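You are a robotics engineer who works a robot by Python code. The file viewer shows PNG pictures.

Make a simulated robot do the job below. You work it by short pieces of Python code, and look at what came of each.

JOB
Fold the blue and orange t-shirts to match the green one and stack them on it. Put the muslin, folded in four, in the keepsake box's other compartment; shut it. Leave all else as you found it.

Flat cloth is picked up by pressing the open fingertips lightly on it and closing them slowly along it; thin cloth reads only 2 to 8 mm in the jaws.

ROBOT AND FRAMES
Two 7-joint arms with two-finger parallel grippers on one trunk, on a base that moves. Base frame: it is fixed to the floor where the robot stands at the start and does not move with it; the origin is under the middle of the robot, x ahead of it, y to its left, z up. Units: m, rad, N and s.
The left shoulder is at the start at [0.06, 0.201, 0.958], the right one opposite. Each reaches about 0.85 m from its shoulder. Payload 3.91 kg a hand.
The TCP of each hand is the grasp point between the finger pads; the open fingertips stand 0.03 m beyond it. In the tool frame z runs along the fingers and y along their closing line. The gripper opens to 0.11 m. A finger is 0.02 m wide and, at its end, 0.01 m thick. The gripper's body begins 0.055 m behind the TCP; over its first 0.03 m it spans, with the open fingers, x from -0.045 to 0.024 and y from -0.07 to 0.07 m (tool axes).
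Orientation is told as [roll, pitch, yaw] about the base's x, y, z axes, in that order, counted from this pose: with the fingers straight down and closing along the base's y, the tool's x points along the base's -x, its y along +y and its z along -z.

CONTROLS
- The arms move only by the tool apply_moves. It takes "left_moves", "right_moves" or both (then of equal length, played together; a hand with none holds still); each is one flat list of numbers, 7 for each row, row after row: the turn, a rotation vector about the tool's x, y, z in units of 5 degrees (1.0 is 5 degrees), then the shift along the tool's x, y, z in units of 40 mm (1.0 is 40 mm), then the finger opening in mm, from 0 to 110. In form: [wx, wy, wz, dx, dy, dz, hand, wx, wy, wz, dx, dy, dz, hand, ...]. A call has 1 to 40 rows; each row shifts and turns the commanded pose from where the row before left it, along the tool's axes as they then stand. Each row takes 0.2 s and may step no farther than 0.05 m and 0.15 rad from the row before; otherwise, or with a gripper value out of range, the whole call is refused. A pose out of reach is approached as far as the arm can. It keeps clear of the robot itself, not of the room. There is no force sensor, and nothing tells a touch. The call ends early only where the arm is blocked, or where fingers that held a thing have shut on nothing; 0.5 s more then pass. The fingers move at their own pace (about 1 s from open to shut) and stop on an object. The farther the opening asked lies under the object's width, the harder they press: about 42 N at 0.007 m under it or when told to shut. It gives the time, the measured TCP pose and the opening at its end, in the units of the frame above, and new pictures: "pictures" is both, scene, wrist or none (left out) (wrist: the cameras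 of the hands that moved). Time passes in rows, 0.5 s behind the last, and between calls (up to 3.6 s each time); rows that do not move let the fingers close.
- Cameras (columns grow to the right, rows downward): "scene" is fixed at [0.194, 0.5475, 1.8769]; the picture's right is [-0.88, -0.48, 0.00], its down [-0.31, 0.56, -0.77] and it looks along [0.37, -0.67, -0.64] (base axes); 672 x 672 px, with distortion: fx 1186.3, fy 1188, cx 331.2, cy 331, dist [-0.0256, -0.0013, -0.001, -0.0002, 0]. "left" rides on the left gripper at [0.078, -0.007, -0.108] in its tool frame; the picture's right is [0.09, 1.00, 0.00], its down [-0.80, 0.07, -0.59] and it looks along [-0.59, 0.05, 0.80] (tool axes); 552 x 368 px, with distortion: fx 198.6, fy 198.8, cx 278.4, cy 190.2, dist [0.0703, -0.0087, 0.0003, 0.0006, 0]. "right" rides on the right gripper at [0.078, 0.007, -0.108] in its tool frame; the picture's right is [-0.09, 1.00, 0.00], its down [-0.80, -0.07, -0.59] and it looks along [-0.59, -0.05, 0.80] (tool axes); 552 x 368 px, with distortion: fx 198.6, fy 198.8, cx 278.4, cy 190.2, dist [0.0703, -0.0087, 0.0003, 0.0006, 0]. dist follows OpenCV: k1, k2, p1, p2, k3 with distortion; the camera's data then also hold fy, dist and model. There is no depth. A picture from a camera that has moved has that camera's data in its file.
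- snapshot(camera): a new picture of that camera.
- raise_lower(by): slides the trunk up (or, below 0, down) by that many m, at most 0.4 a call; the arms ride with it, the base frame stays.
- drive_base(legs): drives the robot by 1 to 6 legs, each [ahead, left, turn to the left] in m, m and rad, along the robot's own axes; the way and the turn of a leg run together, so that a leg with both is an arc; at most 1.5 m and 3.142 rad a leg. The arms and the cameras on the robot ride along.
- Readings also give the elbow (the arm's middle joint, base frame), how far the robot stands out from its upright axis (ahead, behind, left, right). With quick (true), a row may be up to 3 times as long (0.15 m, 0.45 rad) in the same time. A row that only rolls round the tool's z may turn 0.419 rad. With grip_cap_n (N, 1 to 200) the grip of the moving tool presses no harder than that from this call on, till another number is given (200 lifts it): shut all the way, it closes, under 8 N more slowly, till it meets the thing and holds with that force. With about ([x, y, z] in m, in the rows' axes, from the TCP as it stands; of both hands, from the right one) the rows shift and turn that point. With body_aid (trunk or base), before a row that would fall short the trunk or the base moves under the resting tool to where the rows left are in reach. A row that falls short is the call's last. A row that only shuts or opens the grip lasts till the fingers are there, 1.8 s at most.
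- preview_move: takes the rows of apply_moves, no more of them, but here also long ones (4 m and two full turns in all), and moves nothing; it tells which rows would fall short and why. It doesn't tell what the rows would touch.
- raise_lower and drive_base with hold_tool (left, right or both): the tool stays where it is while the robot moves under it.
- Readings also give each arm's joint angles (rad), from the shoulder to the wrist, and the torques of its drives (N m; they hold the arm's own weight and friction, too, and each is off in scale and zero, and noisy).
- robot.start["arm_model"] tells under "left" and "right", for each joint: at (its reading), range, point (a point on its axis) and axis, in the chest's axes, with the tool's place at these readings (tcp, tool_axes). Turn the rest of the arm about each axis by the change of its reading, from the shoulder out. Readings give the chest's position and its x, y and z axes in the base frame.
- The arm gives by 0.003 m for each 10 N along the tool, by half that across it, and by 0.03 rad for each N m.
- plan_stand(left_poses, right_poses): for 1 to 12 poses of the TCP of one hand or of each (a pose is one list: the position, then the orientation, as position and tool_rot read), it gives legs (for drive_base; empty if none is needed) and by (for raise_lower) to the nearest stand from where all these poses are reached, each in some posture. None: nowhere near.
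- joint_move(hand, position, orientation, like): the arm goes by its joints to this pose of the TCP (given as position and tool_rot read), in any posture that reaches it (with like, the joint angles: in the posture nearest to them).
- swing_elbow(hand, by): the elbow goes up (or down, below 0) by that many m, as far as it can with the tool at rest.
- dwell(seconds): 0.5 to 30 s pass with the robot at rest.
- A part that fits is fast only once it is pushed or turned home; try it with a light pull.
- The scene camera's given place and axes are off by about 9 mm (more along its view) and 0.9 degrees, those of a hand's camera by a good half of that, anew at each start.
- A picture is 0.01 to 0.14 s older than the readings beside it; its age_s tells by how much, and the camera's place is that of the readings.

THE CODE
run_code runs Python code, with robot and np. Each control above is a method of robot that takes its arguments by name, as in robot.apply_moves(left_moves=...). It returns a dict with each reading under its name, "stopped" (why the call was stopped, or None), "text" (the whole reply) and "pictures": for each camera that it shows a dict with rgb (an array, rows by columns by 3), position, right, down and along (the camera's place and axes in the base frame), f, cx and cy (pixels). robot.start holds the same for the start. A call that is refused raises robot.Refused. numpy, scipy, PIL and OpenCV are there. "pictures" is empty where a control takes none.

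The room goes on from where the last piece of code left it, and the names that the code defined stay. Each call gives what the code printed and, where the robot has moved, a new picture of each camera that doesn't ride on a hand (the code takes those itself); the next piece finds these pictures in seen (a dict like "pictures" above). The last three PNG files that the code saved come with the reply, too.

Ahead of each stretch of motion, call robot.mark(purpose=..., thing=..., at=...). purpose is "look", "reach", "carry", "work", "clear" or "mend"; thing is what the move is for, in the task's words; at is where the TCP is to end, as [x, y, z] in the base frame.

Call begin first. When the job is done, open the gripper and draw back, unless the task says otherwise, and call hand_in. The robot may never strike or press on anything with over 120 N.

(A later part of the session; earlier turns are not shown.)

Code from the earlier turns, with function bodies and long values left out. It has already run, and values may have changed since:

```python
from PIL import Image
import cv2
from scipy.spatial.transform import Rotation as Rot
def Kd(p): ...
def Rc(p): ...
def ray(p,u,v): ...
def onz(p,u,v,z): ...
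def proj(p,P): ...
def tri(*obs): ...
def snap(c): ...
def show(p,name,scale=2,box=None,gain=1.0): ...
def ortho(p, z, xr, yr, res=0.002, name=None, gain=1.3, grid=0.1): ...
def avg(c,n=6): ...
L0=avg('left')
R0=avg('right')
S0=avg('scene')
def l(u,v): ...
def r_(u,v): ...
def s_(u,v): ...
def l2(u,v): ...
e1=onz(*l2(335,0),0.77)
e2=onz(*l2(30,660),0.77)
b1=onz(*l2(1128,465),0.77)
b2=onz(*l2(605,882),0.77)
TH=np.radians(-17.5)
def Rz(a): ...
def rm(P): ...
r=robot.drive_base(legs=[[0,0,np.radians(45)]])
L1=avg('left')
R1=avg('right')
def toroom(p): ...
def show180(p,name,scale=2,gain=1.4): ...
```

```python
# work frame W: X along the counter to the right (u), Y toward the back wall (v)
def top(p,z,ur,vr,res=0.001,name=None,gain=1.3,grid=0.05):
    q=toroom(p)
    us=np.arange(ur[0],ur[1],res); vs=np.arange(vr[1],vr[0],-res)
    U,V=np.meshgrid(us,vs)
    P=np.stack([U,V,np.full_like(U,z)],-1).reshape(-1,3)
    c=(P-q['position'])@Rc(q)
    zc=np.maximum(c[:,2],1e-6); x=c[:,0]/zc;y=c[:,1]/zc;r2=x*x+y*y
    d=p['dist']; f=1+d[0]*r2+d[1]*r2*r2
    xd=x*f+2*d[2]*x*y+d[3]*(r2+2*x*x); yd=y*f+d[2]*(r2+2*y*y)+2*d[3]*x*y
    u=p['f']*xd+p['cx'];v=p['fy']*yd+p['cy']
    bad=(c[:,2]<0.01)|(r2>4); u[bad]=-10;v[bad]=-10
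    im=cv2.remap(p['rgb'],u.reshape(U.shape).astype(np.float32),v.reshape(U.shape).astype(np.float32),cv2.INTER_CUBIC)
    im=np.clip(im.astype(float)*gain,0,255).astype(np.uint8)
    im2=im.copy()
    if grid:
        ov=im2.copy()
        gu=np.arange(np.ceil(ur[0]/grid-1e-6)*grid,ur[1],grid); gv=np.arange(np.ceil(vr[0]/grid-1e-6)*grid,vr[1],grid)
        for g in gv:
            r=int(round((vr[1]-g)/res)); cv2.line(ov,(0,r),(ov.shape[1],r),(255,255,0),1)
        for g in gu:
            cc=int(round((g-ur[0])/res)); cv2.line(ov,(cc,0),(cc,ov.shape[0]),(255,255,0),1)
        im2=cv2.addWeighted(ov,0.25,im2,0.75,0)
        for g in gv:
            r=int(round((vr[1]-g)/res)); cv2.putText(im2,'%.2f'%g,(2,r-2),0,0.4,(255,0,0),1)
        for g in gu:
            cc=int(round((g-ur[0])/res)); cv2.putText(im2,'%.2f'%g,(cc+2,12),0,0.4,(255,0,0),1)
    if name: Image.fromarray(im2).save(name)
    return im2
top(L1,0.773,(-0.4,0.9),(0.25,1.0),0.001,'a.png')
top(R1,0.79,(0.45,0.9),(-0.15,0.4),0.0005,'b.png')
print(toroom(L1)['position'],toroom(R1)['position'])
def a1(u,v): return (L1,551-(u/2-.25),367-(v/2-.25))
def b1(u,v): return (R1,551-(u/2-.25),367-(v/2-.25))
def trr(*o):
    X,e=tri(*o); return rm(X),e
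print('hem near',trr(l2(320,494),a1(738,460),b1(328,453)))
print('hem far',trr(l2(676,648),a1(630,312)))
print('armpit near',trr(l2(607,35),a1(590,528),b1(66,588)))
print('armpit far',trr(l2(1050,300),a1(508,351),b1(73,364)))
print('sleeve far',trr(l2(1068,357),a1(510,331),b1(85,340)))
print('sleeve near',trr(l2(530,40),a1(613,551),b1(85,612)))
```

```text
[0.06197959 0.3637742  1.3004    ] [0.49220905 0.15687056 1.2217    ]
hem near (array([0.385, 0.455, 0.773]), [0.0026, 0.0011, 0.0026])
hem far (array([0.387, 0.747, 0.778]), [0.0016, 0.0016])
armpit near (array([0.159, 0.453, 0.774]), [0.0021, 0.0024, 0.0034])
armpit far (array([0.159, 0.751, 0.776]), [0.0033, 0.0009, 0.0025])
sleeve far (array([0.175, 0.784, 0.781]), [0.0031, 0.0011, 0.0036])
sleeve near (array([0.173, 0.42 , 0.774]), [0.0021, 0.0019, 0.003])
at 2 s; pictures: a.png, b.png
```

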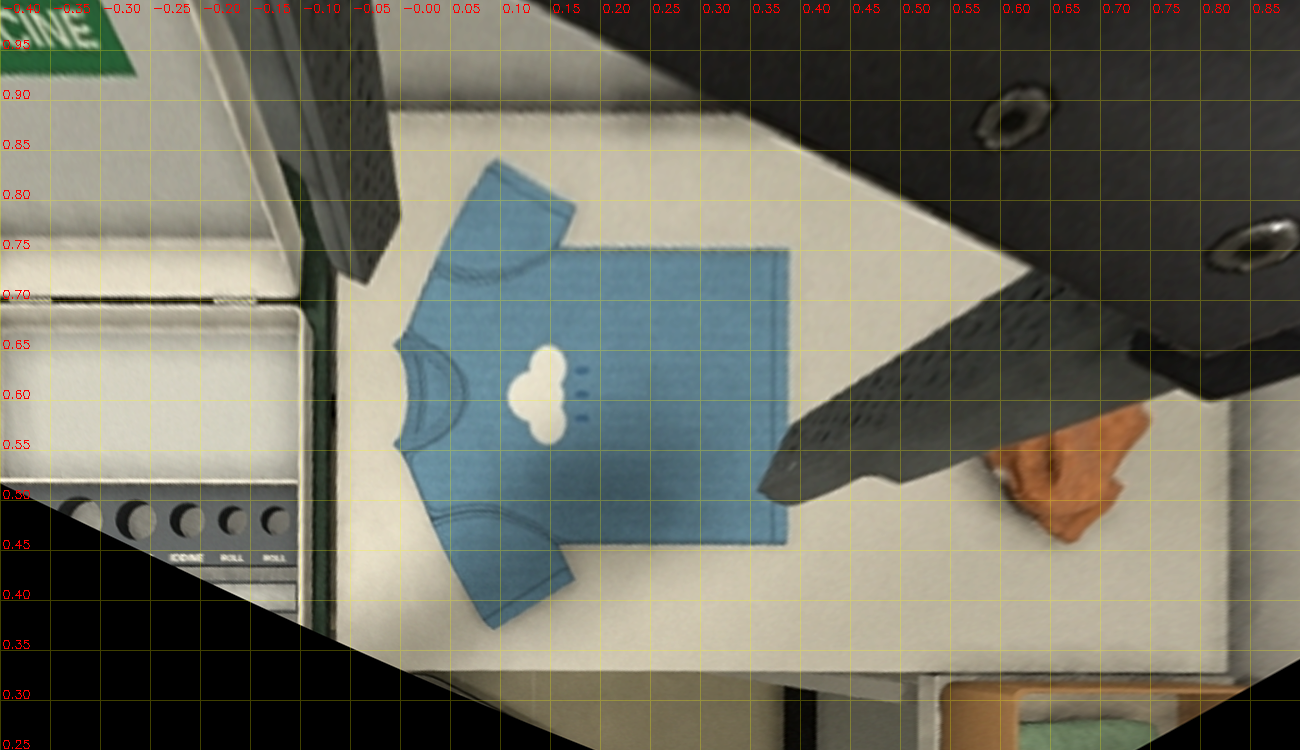

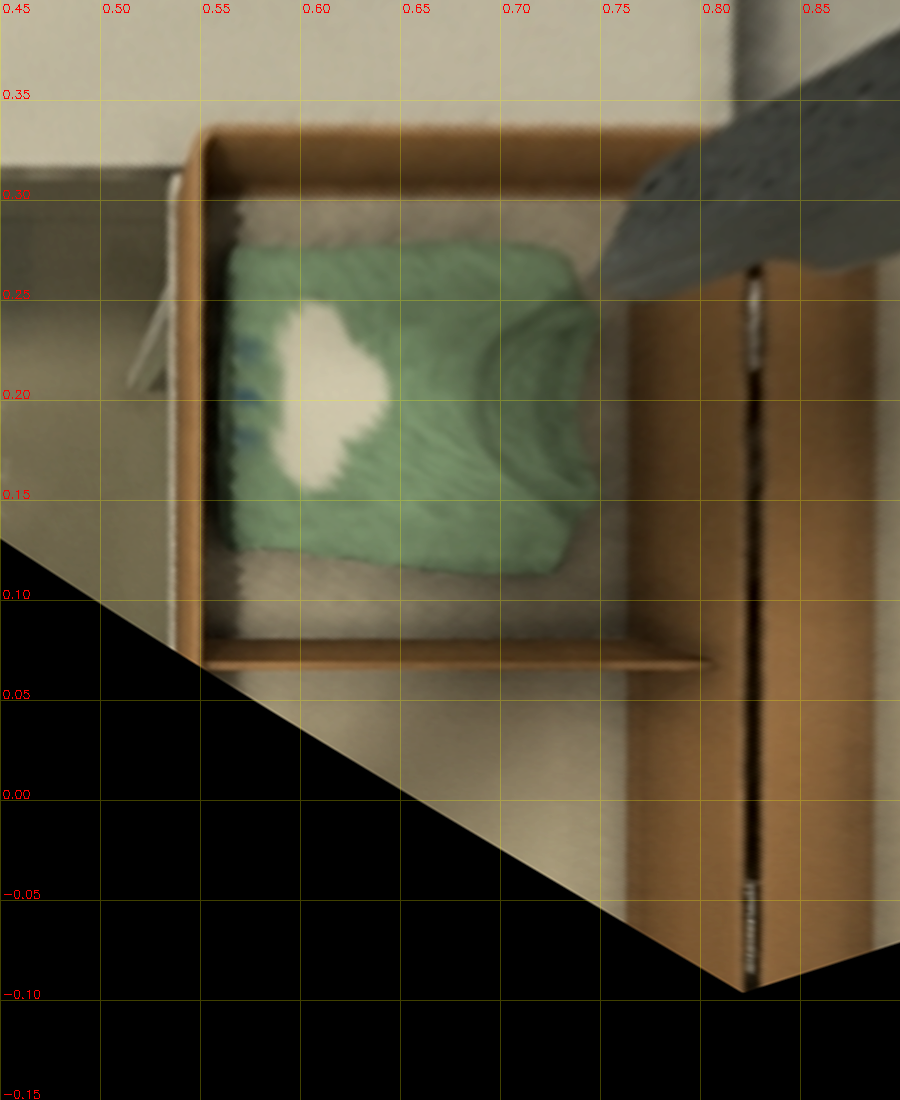

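```python
def onv(p,u,v,vv):
    o,r=ray(toroom(p),u,v); return (o+r*(vv-o[1])/r[1]).round(3)
def onu(p,u,v,uu):
    o,r=ray(toroom(p),u,v); return (o+r*(uu-o[0])/r[0]).round(3)
def onzr(p,u,v,z):
    o,r=ray(toroom(p),u,v); return (o+r*(z-o[2])/r[2]).round(4)
print('purple',onv(*l2(1033,995),0.91),onv(*l2(1128,955),0.91),onv(*l2(1128,1068),0.91))
print('med lid top right',onu(*a1(165,172),-0.08),'hinge',onu(*a1(355,440),-0.08))
print('blueish',onzr(*a1(5,570),0.77))
q=dict(L1);q['rgb']=L1['rgb'][::-1,::-1].copy()
show(q,'a.png',4,(0,60,260,368),1.2)
q=dict(R1);q['rgb']=R1['rgb'][::-1,::-1].copy()
show(q,'b.png',8,(170,130,300,200),1.4)
q=dict(L0);q['rgb']=L0['rgb'][::-1,::-1].copy()
show(q,'c.png',8,(160,120,290,200),1.4)
```

```text
purple [0.453 0.91  0.979] [0.409 0.91  0.982] [0.452 0.91  1.025]
med lid top right [-0.08   0.738  1.132] hinge [-0.08   0.667  0.809]
blueish [-0.4523  0.6854  0.77  ]
at 2 s; pictures: a.png, b.png, c.png
```

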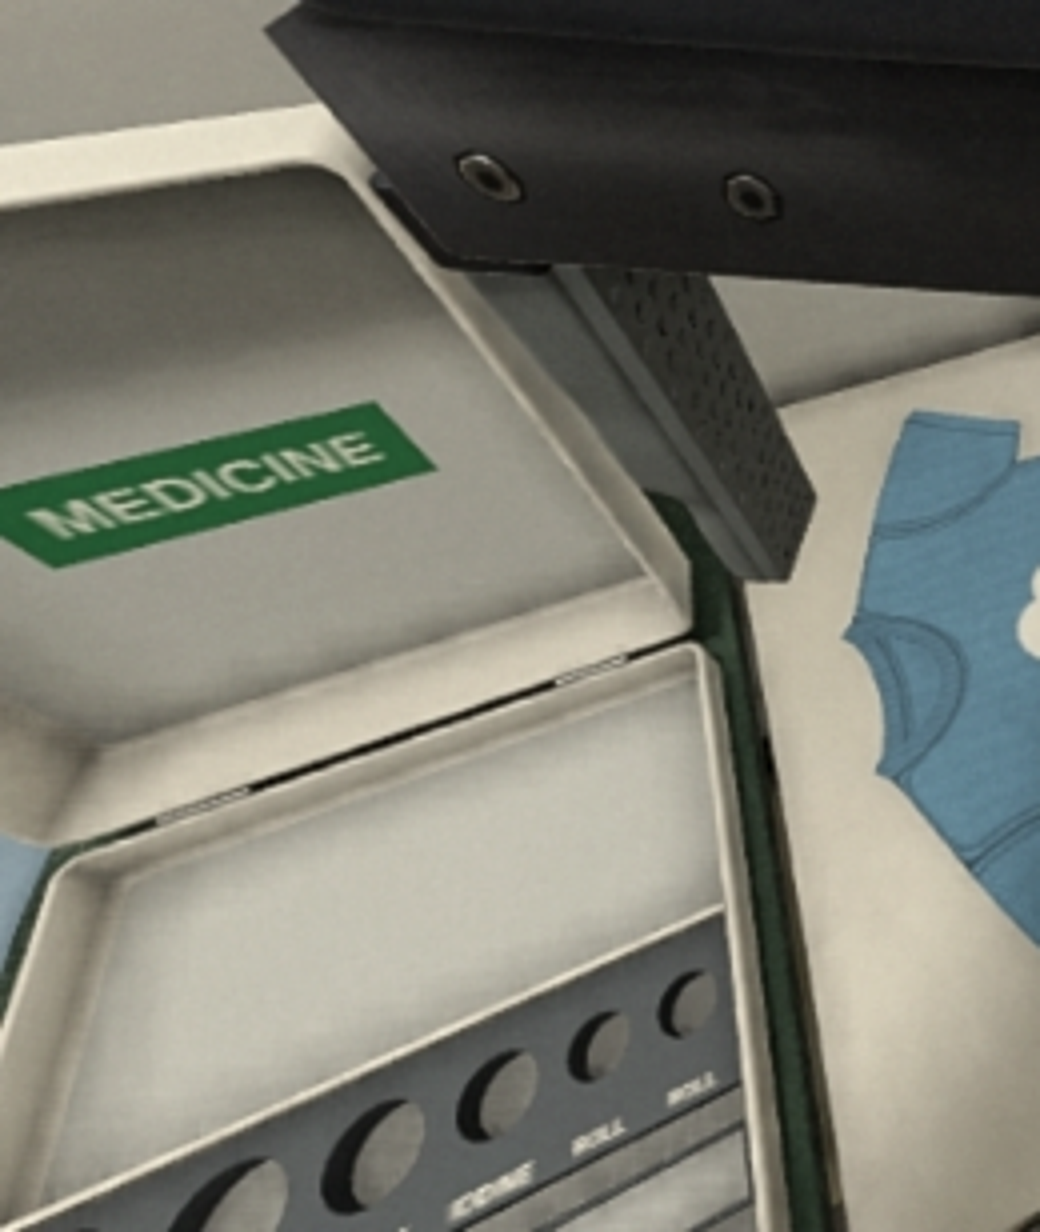

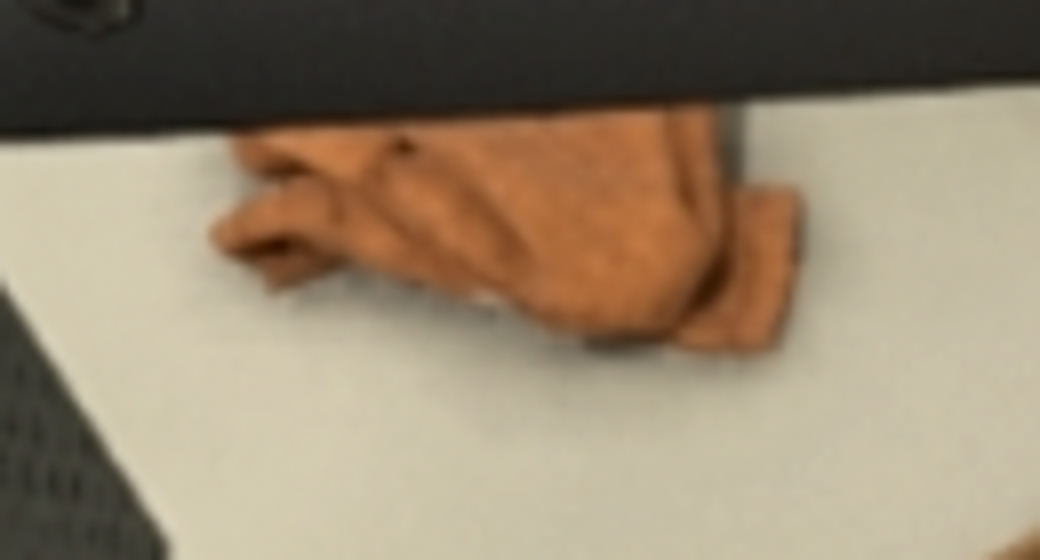

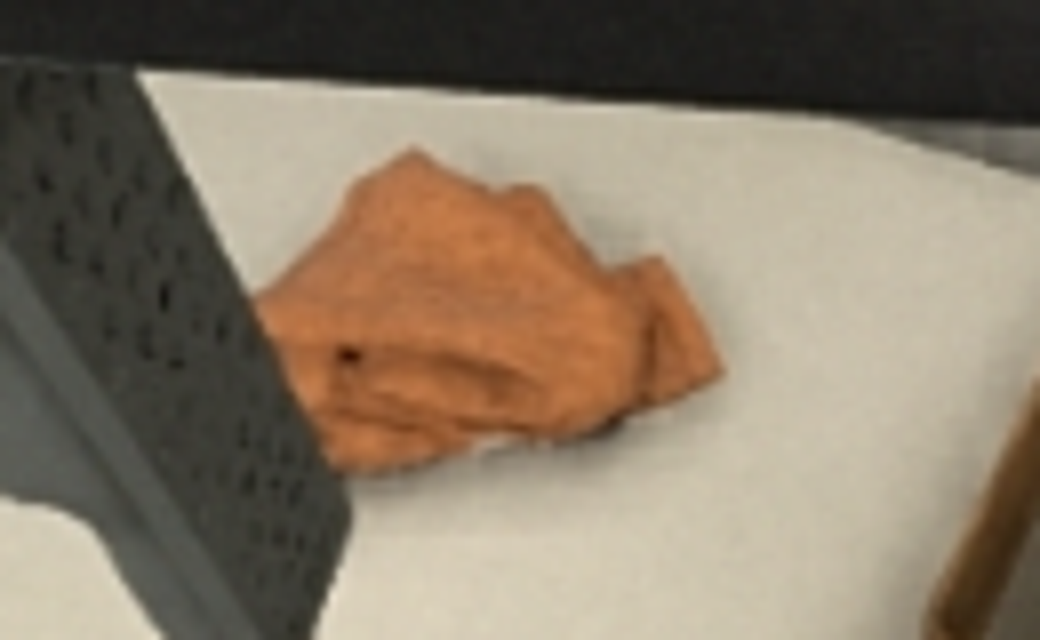

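```python
from scipy.spatial.transform import Slerp
RW=Rz(TH)   # room -> base
RT0=np.diag([-1.,1,-1])
ST={'r':r}
def rpy2R(a): return Rot.from_euler('xyz',a).as_matrix()@RT0
def pose(h,r=None):
    r=r or ST['r']
    return RW.T@np.array(r[h+'_position']), RW.T@rpy2R(r[h+'_tool_rot'])
def base_pose(r=None):
    r=r or ST['r']; x,y,h=r['robot x, y, heading']; p=RW.T@np.array([x,y,0]); return p[0],p[1],h-TH
def leg_to(u,v,hd,frm=None):
    u0,v0,h0=frm or base_pose(); d=np.radians(hd)-h0
    dp=Rz(-h0)[:2,:2]@np.array([u-u0,v-v0])
    V=np.eye(2) if abs(d)<1e-6 else np.array([[np.sin(d)/d,-(1-np.cos(d))/d],[(1-np.cos(d))/d,np.sin(d)/d]])
    a=np.linalg.solve(V,dp); return [float(a[0]),float(a[1]),float(d)]
def mark(purpose,thing,at): robot.mark(purpose=purpose,thing=thing,at=[float(x) for x in (RW@np.array(at,float)).round(3)])
def HR(az,tilt=0,taz=None):
    # az: room direction (deg) in which the hand camera looks (tool -x); fingers lean by tilt toward room direction taz
    R=Rz(np.radians(az))@RT0
    if taz is None: taz=az
    t=np.radians(taz); ax=np.array([np.sin(t),-np.cos(t),0])
    return Rot.from_rotvec(ax*np.radians(tilt)).as_matrix()@R
def tip(h,r=None):
    p,R=pose(h,r); return p+0.03*R[:,2]
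def status(r=None):
    r=r or ST['r']
    print('t',r['time_s'],'stopped',r['stopped'],'base',np.round(base_pose(r)[:2],3),round(np.degrees(base_pose(r)[2]),1),'chest z',r['chest position'][2],'out',r['stands out'])
    for h in ['left','right']:
        p,R=pose(h,r)
        print(h,'tip',tip(h,r).round(4),'z',R[:,2].round(2),'-x',(-R[:,0]).round(2),'open',r[h+'_opening'],'elbow',rm(r[h+'_elbow']))
        print('    q',r[h+'_joint angles'],'tq',r[h+'_joint torques'])
print(HR(90,30).round(2))
lg=leg_to(0.21,0.05,90);print(lg)
mark('reach','blue t-shirt',[0.086,0.478,1.19])
ST['r']=robot.drive_base(legs=[lg]); status()
L2=avg('left');R2=avg('right')
show180(L2,'a.png');show180(R2,'b.png')
```

```text
[[-0.   -1.    0.  ]
 [-0.87  0.    0.5 ]
 [-0.5   0.   -0.87]]
[0.10082236957465239, -0.1958542525869719, 0.48736370769588877]
t 4.7 stopped None base [0.215 0.052] 90.4 chest z 0.9573 out [0.49, 0.29, 0.32, 0.44]
left tip [0.0852 0.4767 1.1625] z [-0. -0. -1.] -x [-0.01  1.   -0.  ] open 0.11 elbow [-0.036  0.215  1.275]
    q [-0.555, 0.382, -0.012, 0.949, -0.321, 1.979, 0.44] tq [-4.09, -10.4, 1.38, -5.46, 0.08, 0.05, 0.06]
right tip [0.576  0.4995 1.0828] z [-0. -0. -1.] -x [-0.01  1.   -0.  ] open 0.11 elbow [0.521 0.195 1.267]
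    q [-0.049, 0.25, -0.182, 1.103, -0.307, 1.74, -0.185] tq [-3.96, -9.67, 2.18, -5.87, -0.1, 0.01, -0.07]
at 5 s; pictures: scene, a.png, b.png
```

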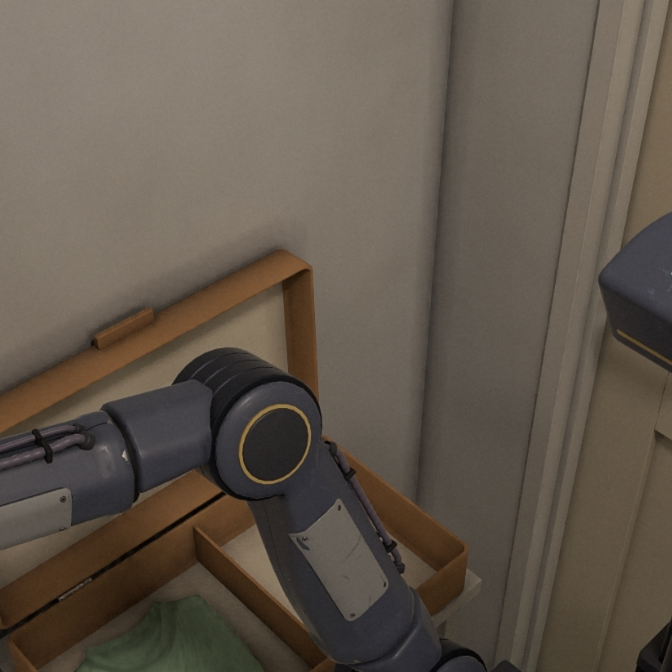

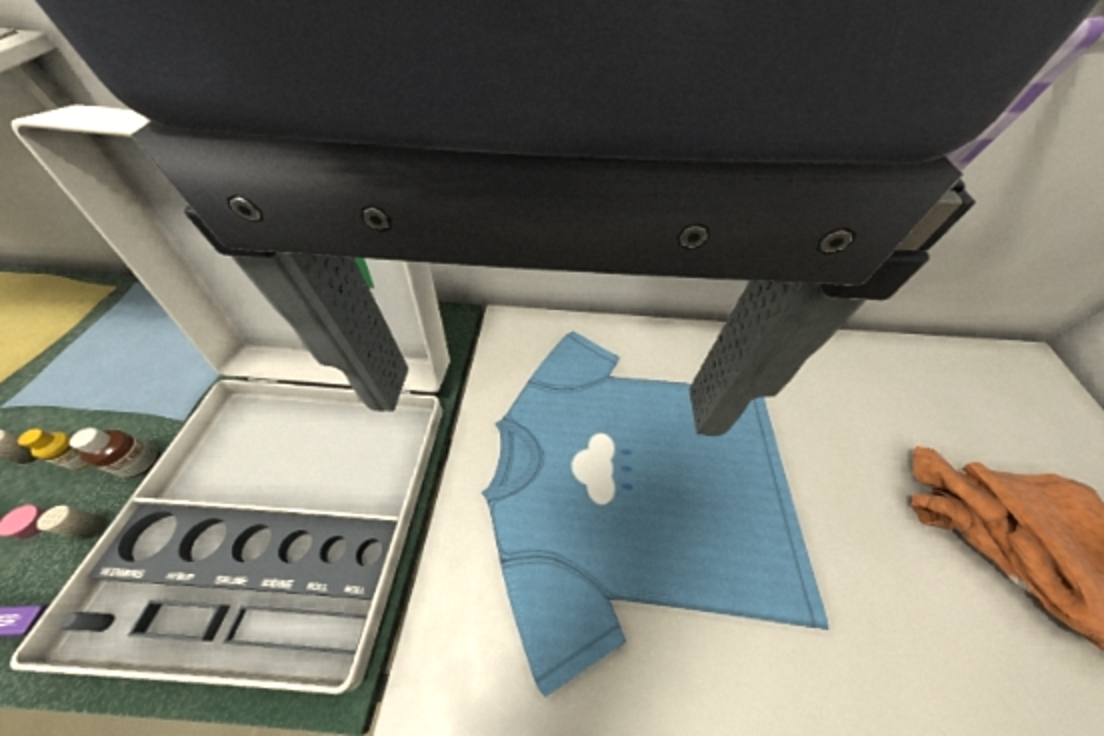

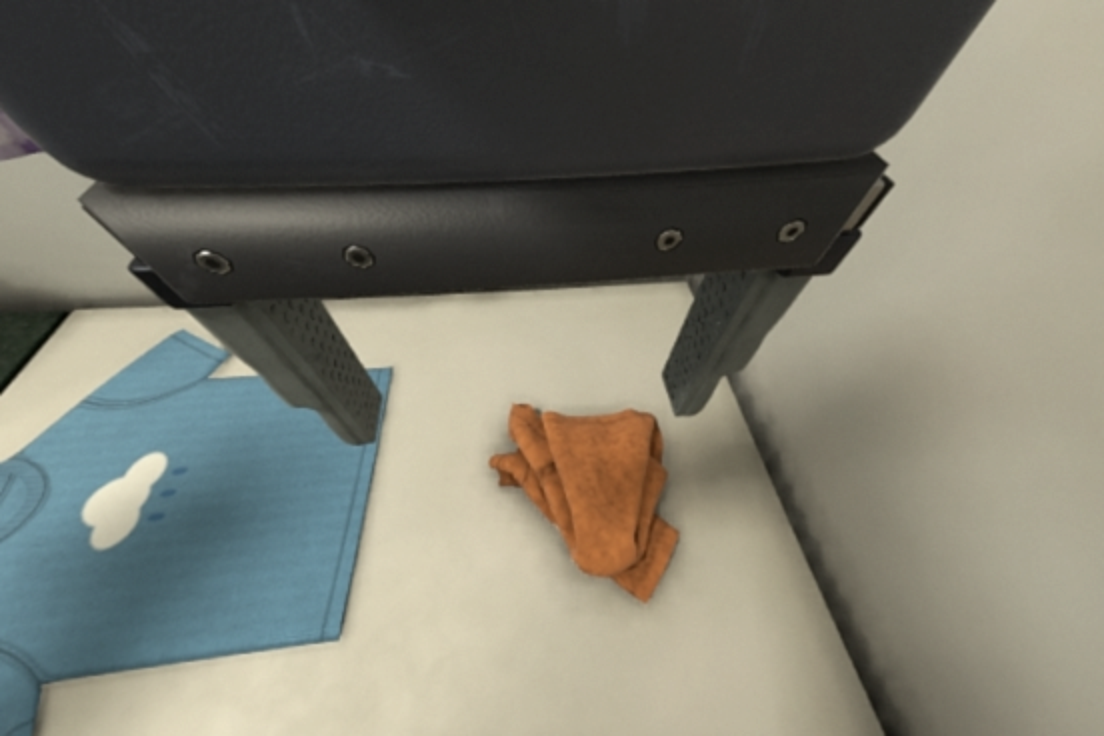

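```python
top(L2,0.773,(-0.15,0.85),(0.3,0.95),0.0009,'a.png')
top(R2,0.773,(-0.15,0.85),(0.3,0.95),0.0009,'b.png')
def P180(p,u,v,s=2): return (p,551-((u+.5)/s-.5),367-((v+.5)/s-.5))
print('hem near',trr(l2(320,494),a1(738,460),b1(328,453),P180(L2,829,628),P180(R2,339,639)))
print('hem far',trr(l2(676,648),a1(630,312),P180(R2,393,368)))
print('armpit near',trr(l2(607,35),a1(590,528),b1(66,588),P180(L2,610,600),P180(R2,42,684)))
print('sleeve far tip',trr(a1(456,325),P180(L2,574,332),P180(R2,182,330)))
print('corner back left',trr(P180(L2,485,305),P180(R2,72,310)))
print('corner back right',trr(P180(L2,1047,342),P180(R2,686,281)))
print('purple corner',trr(l2(1033,995),P180(L2,958,172)))
print('med hinge corner',trr(a1(353,441),P180(L2,438,394)))
print('med lid top',trr(a1(160,172),P180(L2,412,200)))
for vv in [0.8,0.85,0.9]: print(onv(*P180(L2,1104,25),vv),onv(*P180(L2,958,172),vv),onv(*P180(R2,45,152),vv))
```

```text
hem near (array([0.386, 0.455, 0.773]), [0.0016, 0.0019, 0.0035, 0.0025, 0.0028])
hem far (array([0.388, 0.748, 0.775]), [0.0034, 0.0005, 0.0034])
armpit near (array([0.159, 0.453, 0.774]), [0.002, 0.0025, 0.0034, 0.0015, 0.0018])
sleeve far tip (array([0.097, 0.834, 0.777]), [0.0038, 0.0029, 0.0025])
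corner back left (array([-0.063,  0.884,  0.774]), [0.0009, 0.0009])
corner back right (array([0.835, 0.883, 0.77 ]), [0.0012, 0.0012])
purple corner (array([0.424, 0.777, 1.068]), [0.0255, 0.0255])
med hinge corner (array([-0.088,  0.677,  0.798]), [0.0039, 0.0039])
med lid top (array([0.021, 0.515, 1.228]), [0.0174, 0.0174])
[0.446 0.8   1.189] [0.437 0.8   1.085] [0.187 0.8   1.033]
[0.49  0.85  1.175] [0.48  0.85  1.058] [0.137 0.85  1.008]
[0.534 0.9   1.161] [0.523 0.9   1.031] [0.086 0.9   0.983]
at 5 s; pictures: a.png, b.png
```

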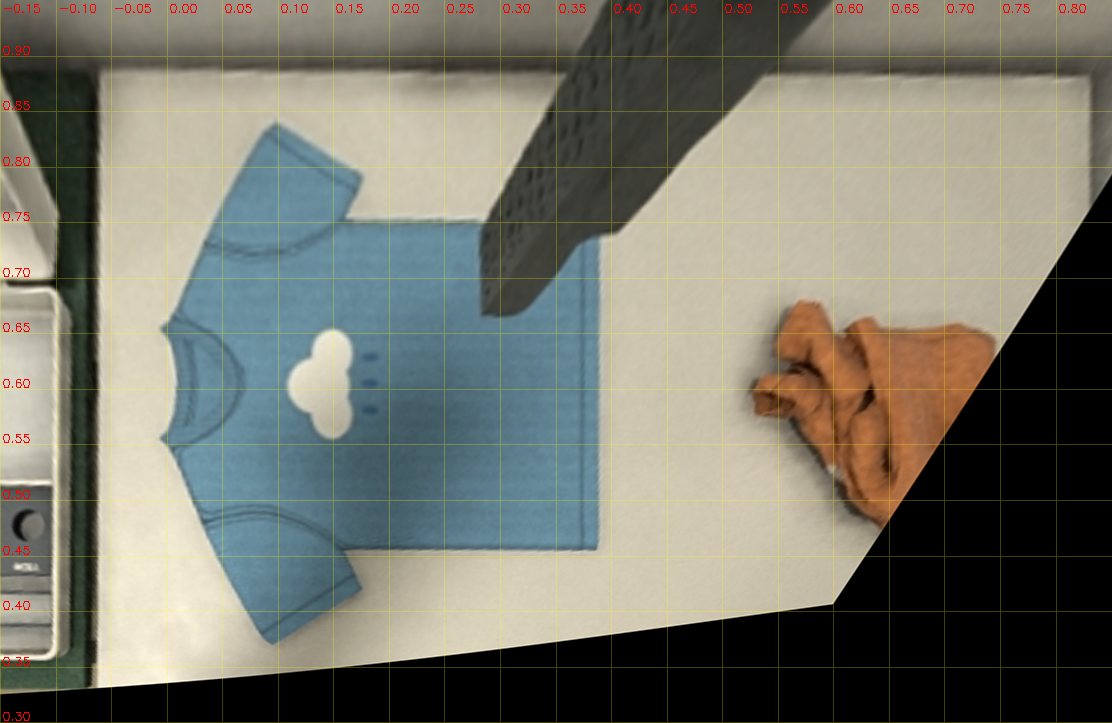

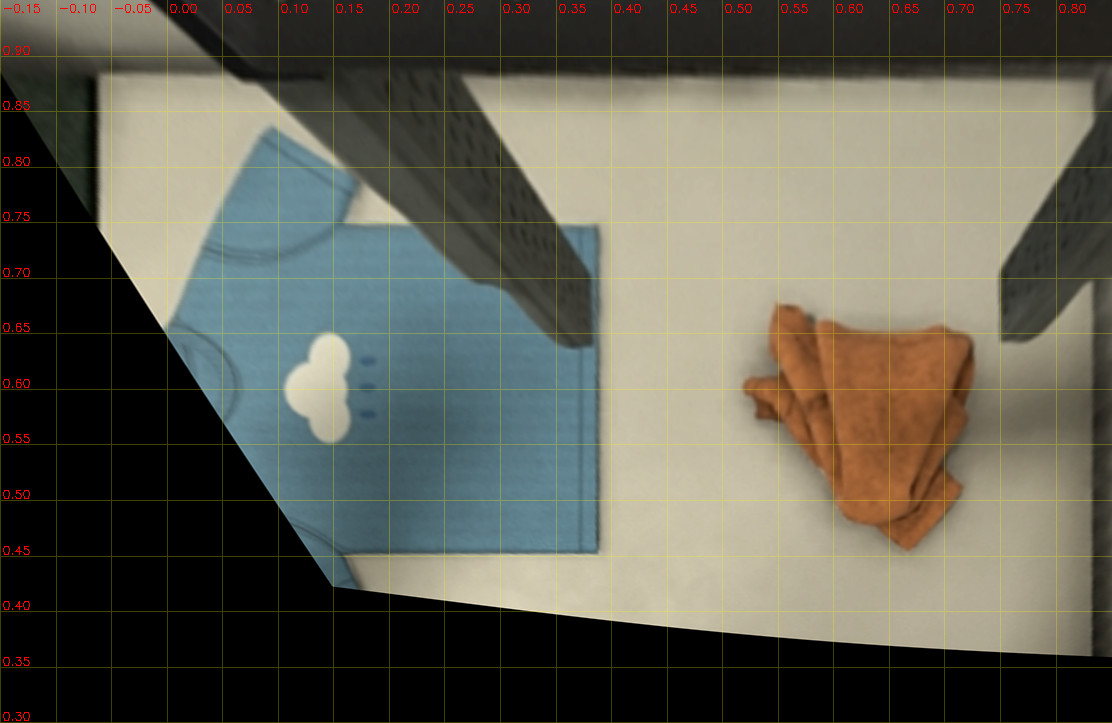

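```python
CMD={h:[*pose(h),110.0] for h in ['left','right']}   # commanded tcp, R, opening
def sync(h=None):
    for k in ([h] if h else ['left','right']):
        p,R=pose(k); CMD[k][0]=p; CMD[k][1]=R
def ctip(h): return CMD[h][0]+0.03*CMD[h][1][:,2]
def dense(h,keys,smooth=True):
    # keys: (n_rows, tip, R, opening); None keeps the value
    P=[ctip(h)];Rs=[CMD[h][1]];O=[CMD[h][2]];T=[0]
    for n,p,R,o in keys:
        P.append(P[-1] if p is None else np.array(p,float));Rs.append(Rs[-1] if R is None else R);O.append(O[-1] if o is None else o);T.append(T[-1]+n)
    t=np.arange(1,T[-1]+1)
    from scipy.interpolate import PchipInterpolator
    Pd=PchipInterpolator(T,np.array(P))(t) if smooth and len(T)>2 else np.array([np.interp(t,T,np.array(P)[:,i]) for i in range(3)]).T
    Rd=Slerp(T,Rot.from_matrix(np.array(Rs)))(t).as_matrix()
    Od=np.interp(t,T,O)
    return [(Pd[i]-0.03*Rd[i][:,2],Rd[i],float(Od[i])) for i in range(len(t))]
def rows_of(start,seq,lim=(0.05,0.15)):
    p,R=start[0],start[1];out=[]
    for q,S,o in seq:
        w=Rot.from_matrix(R.T@S).as_rotvec(); d=R.T@(q-p)
        assert np.linalg.norm(d)<=lim[0]+1e-9 and (np.linalg.norm(w)<=lim[1]+1e-9 or (np.linalg.norm(w[:2])<1e-4 and abs(w[2])<0.41 and np.linalg.norm(d)<1e-6)),('step',len(out)//7,np.linalg.norm(d),np.linalg.norm(w))
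        out+= [*(np.degrees(w)/5),*(d/0.04),o]; p,R=q,S
    return [float(x) for x in out]
def go(left=None,right=None,preview=False,smooth=True,quiet=False,**kw):
    seqs={h:dense(h,k,smooth) for h,k in [('left',left),('right',right)] if k}
    n=max(len(s) for s in seqs.values()); assert n<=40,n
    for s in seqs.values():
        while len(s)<n: s.append(s[-1])
    lim=(0.15,0.45) if kw.get('quick') else (0.05,0.15)
    args={h+'_moves':rows_of(CMD[h],s,lim) for h,s in seqs.items()}
    if preview:
        r=robot.preview_move(**args); print(r['text']); return r
    r=robot.apply_moves(**args,pictures='none',**kw); ST['r']=r
    for h,s in seqs.items():
        CMD[h]=list(s[-1]); p,R=pose(h)
        if not quiet: print(h,'err mm',((p-CMD[h][0])*1000).round(1),'deg',np.degrees(Rot.from_matrix(R@CMD[h][1].T).as_rotvec()).round(1))
    if r['stopped']: print('STOPPED',r['text'])
    if not quiet: status()
    return r
kL=[(8,[0.075,0.56,1.03],HR(140),80)]
kR=[(8,[0.50,0.58,1.08],HR(120,50),80)]
go(kL,kR,preview=True)
go(kL+[(8,[0.032,0.68,0.81],HR(180),40)],kR+[(10,[0.372,0.68,0.81],HR(180),40)],preview=True)
```

```text
every row is in reach
every row is in reach
at 5 s; pictures: scene
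```

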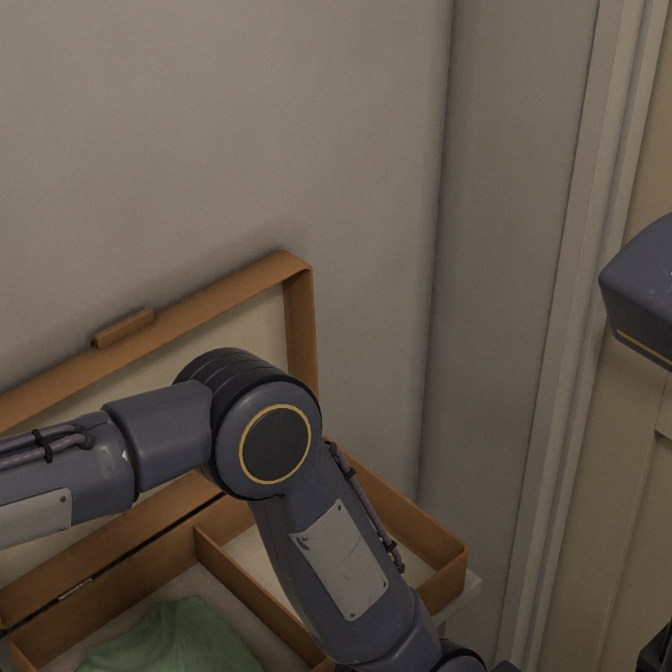

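```python
mark('look','muslin on the wall rail, on the way to the blue t-shirt',[0.50,0.58,1.10])
kL=[(9,[0.075,0.56,1.03],HR(140),80)]
kR=[(9,[0.50,0.60,1.12],HR(112,66),110)]
go(kL,kR)
L3=avg('left');R3=avg('right')
show180(L3,'a.png');show180(R3,'b.png')
```

```text
left err mm [-0.4 -1.4  1.4] deg [ 0.1 -0.2 -0.2]
right err mm [-0.9 -0.8  0.3] deg [-0.2 -0.2 -0.1]
t 7.6 stopped None base [0.215 0.052] 90.4 chest z 0.9573 out [0.58, 0.29, 0.3, 0.43]
left tip [0.0747 0.5586 1.0314] z [ 0.  0. -1.] -x [-0.76  0.65 -0.  ] open 0.0801 elbow [-0.019  0.258  1.259]
    q [-0.473, 0.524, -0.194, 1.134, -0.234, 1.593, 1.169] tq [-5.36, -13.28, 1.43, -5.83, 0.07, 0.03, 0.03]
right tip [0.4991 0.5992 1.1202] z [-0.34  0.85 -0.41] -x [-0.16  0.38  0.91] open 0.11 elbow [0.53  0.096 1.274]
    q [-0.031, -0.047, -0.253, 1.731, 0.709, 0.569, -1.237] tq [-2.84, -6.63, 3.23, -6.17, 0.36, -0.44, 0.02]
at 8 s; pictures: scene, a.png, b.png
```

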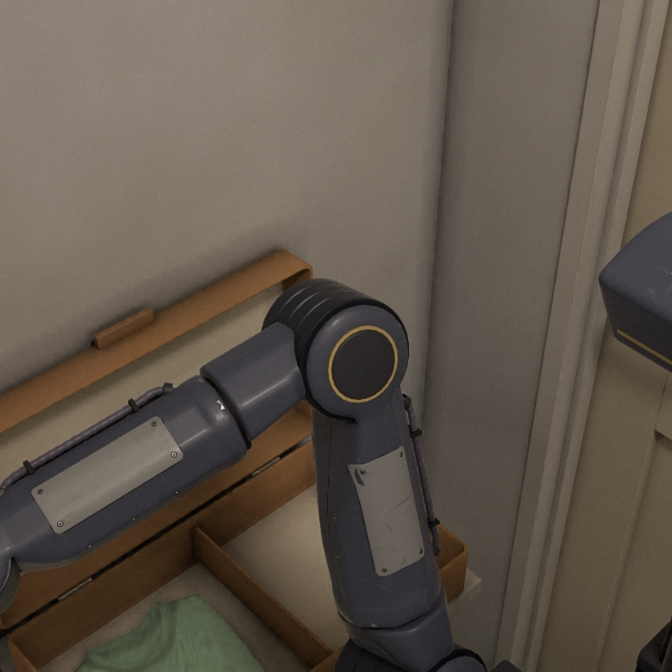

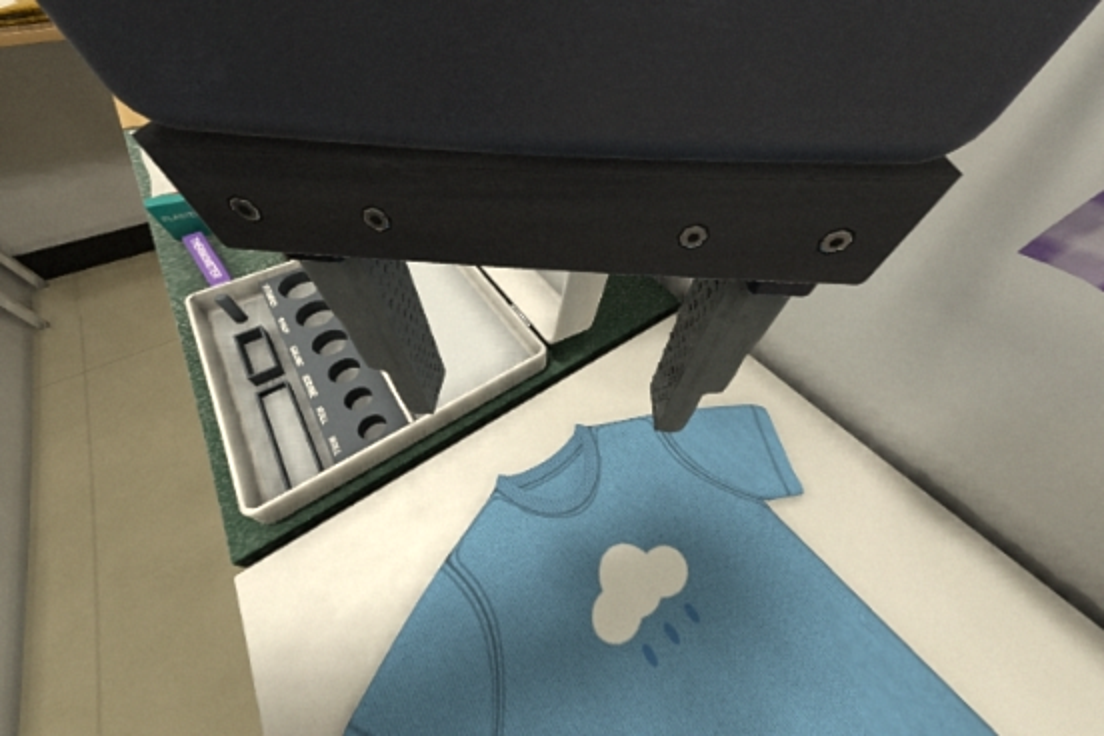

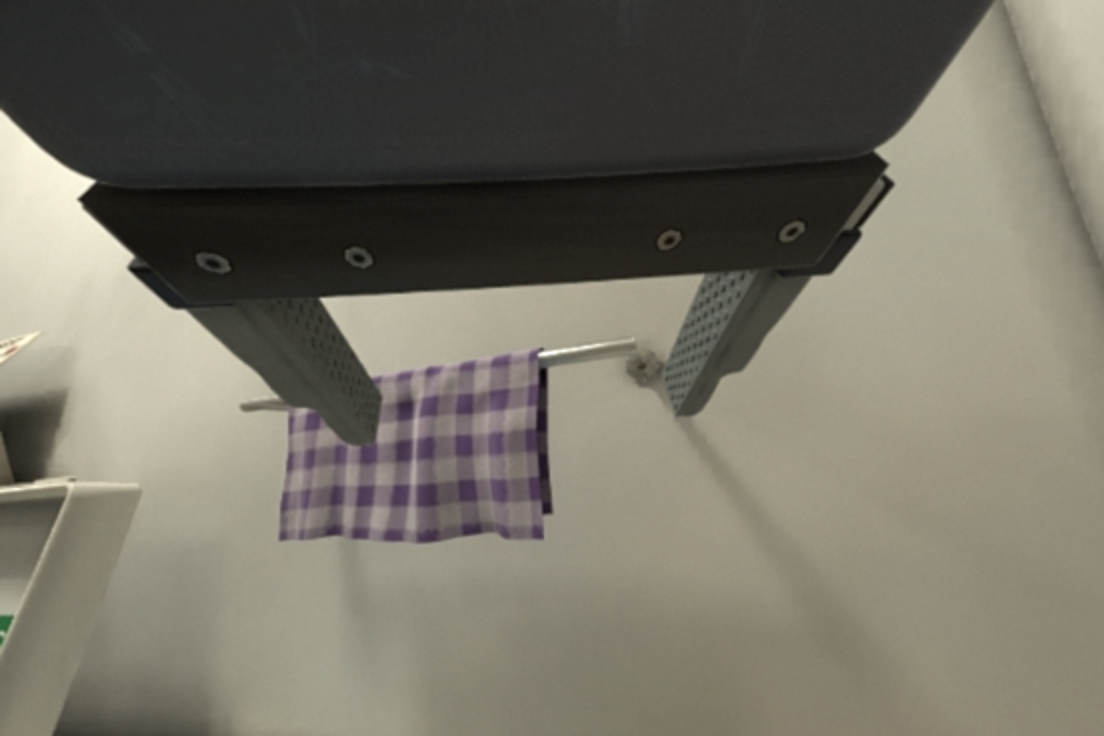

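```python
print('muslin BL',trr(P180(R3,280,541),P180(L3,1018,252)))
print('muslin BR',trr(P180(R3,543,539),l2(1033,995)))
for vv in [0.8,0.82,0.84]:
    print(vv,'top R',onv(*P180(R3,540,350),vv),'rail end R',onv(*P180(R3,636,346),vv),'rail end L',onv(*P180(R3,241,405),vv),'back corner',onv(*P180(R3,552,513),vv+0.02))
print('mount',onv(*P180(R3,643,367),0.9))
print('med lid top',trr(P180(R3,68,486),P180(L2,400,150)), onu(*P180(R3,68,486),-0.088),onu(*P180(R3,141,487),-0.088))
top(L3,0.773,(-0.15,0.45),(0.3,0.95),0.0007,'a.png')
print('collar tips',trr(P180(L3,577,424),P180(L2,496,422),a1(421,435)),trr(P180(L3,498,476),P180(L2,482,494),a1(439,506)))
print('sleeve corner',trr(P180(L3,803,493),P180(L2,620,358),a1(510,331),b1(85,340)))
```

```text
muslin BL (array([0.137, 0.783, 1.034]), [0.0042, 0.0042])
muslin BR (array([0.424, 0.785, 1.032]), [0.0045, 0.0045])
0.8 top R [0.426 0.8   1.191] rail end R [0.516 0.8   1.181] rail end L [0.034 0.8   1.181] back corner [0.419 0.82  1.041]
0.82 top R [0.419 0.82  1.196] rail end R [0.514 0.82  1.185] rail end L [0.004 0.82  1.185] back corner [0.411 0.84  1.038]
0.84 top R [0.412 0.84  1.201] rail end R [0.512 0.84  1.19 ] rail end L [-0.026  0.84   1.189] back corner [0.404 0.86  1.034]
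mount [0.51  0.9   1.178]
med lid top (array([-0.064,  0.721,  1.116]), [0.013, 0.013]) [-0.088  0.723  1.105] [-0.088  0.782  1.095]
collar tips (array([-0.004,  0.658,  0.771]), [0.0026, 0.0009, 0.0029]) (array([-0.006,  0.557,  0.763]), [0.0008, 0.0008, 0.001])
sleeve corner (array([0.175, 0.782, 0.783]), [0.0026, 0.0008, 0.002, 0.0034])
at 8 s; pictures: a.png
```

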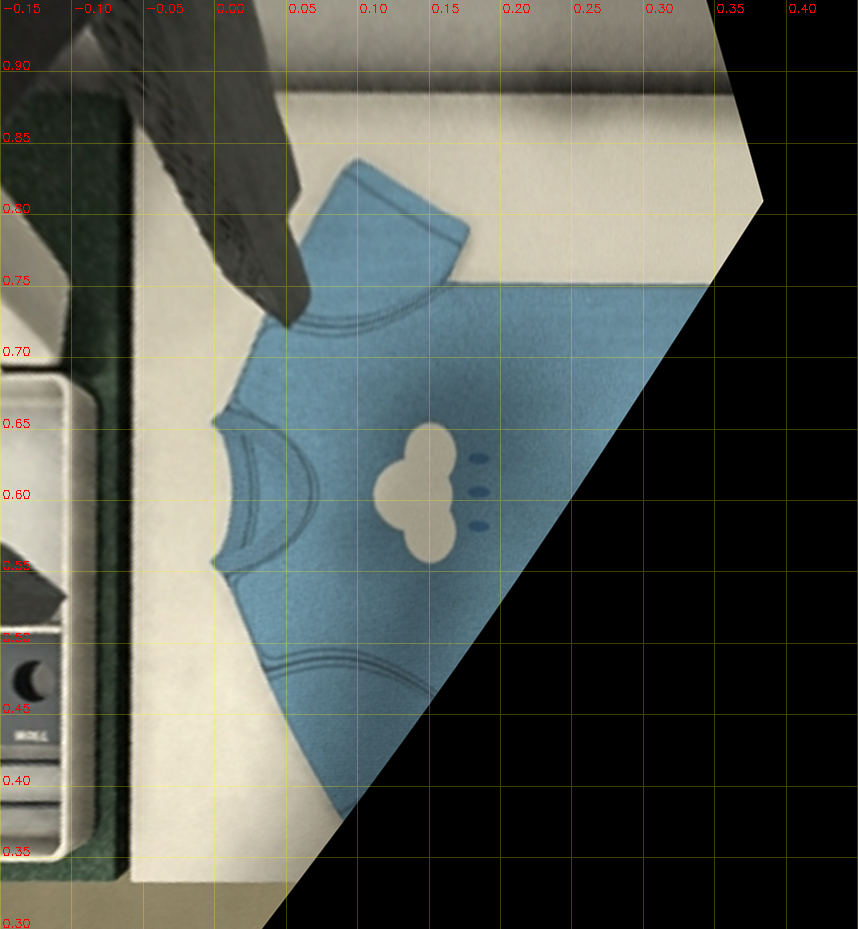

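```python
def W2B(p): return RW@np.array(p)
mark('reach','blue t-shirt',[0.035,0.681,0.80])
kL=[(9,[0.035,0.681,0.85],HR(180),46),(4,[0.035,0.681,0.787],None,46)]
kR=[(10,[0.372,0.681,0.85],HR(180),46),(3,[0.372,0.681,0.787],None,46)]
go(kL,kR)
L4=avg('left');R4=avg('right')
show180(L4,'a.png');show180(R4,'b.png')
```

```text
Traceback (most recent call last):
  File "code14", line 6, in <module>
    go(kL,kR)
    ~~^^^^^^^
  File "code11", line 31, in go
    args={h+'_moves':rows_of(CMD[h],s,lim) for h,s in seqs.items()}
                     ~~~~~~~^^^^^^^^^^^^^^
  File "code11", line 22, in rows_of
    assert np.linalg.norm(d)<=lim[0]+1e-9 and (np.linalg.norm(w)<=lim[1]+1e-9 or (np.linalg.norm(w[:2])<1e-4 and abs(w[2])<0.41 and np.linalg.norm(d)<1e-6)),('step',len(out)//7,np.linalg.norm(d),np.linalg.norm(w))
           ^^^^^^^^^^^^^^^^^^^^^^^^^^^^^^^^^^^^^^^^^^^^^^^^^^^^^^^^^^^^^^^^^^^^^^^^^^^^^^^^^^^^^^^^^^^^^^^^^^^^^^^^^^^^^^^^^^^^^^^^^^^^^^^^^^^^^^^^^^^^^^^^^
AssertionError: ('step', 0, np.float64(0.03856155987584405), np.float64(0.16039476663582308))
at 8 s; pictures: none, as the robot has not moved
```

```python
kL=[(11,[0.035,0.681,0.85],HR(180),46),(4,[0.035,0.681,0.787],None,46)]
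kR=[(11,[0.372,0.681,0.85],HR(180),46),(4,[0.372,0.681,0.787],None,46)]
go(kL,kR)
L4=avg('left');R4=avg('right')
show180(L4,'a.png');show180(R4,'b.png')
```

```text
left err mm [-0.9 -0.8  0.8] deg [-0.2  0.  -0. ]
right err mm [-0.2 -1.1  0.2] deg [-0.2  0.1 -0.1]
t 11.5 stopped None base [0.215 0.052] 90.4 chest z 0.9573 out [0.69, 0.29, 0.29, 0.29]
left tip [0.0341 0.6802 0.7878] z [-0. -0. -1.] -x [-1.  0. -0.] open 0.0455 elbow [0.011 0.39  1.144]
    q [-0.23, 1.03, -0.326, 0.977, -0.077, 1.182, 1.651] tq [-7.37, -20.36, 0.24, -5.75, 0.1, -0.01, 0.04]
right tip [0.3717 0.6798 0.7872] z [-0. -0. -1.] -x [-1.  0.  0.] open 0.0463 elbow [0.408 0.392 1.145]
    q [-0.236, 1.026, -0.298, 0.991, -0.101, 1.173, -1.447] tq [-6.71, -17.69, 1.06, -5.96, -0.08, 0.08, -0.06]
at 12 s; pictures: scene, a.png, b.png
```

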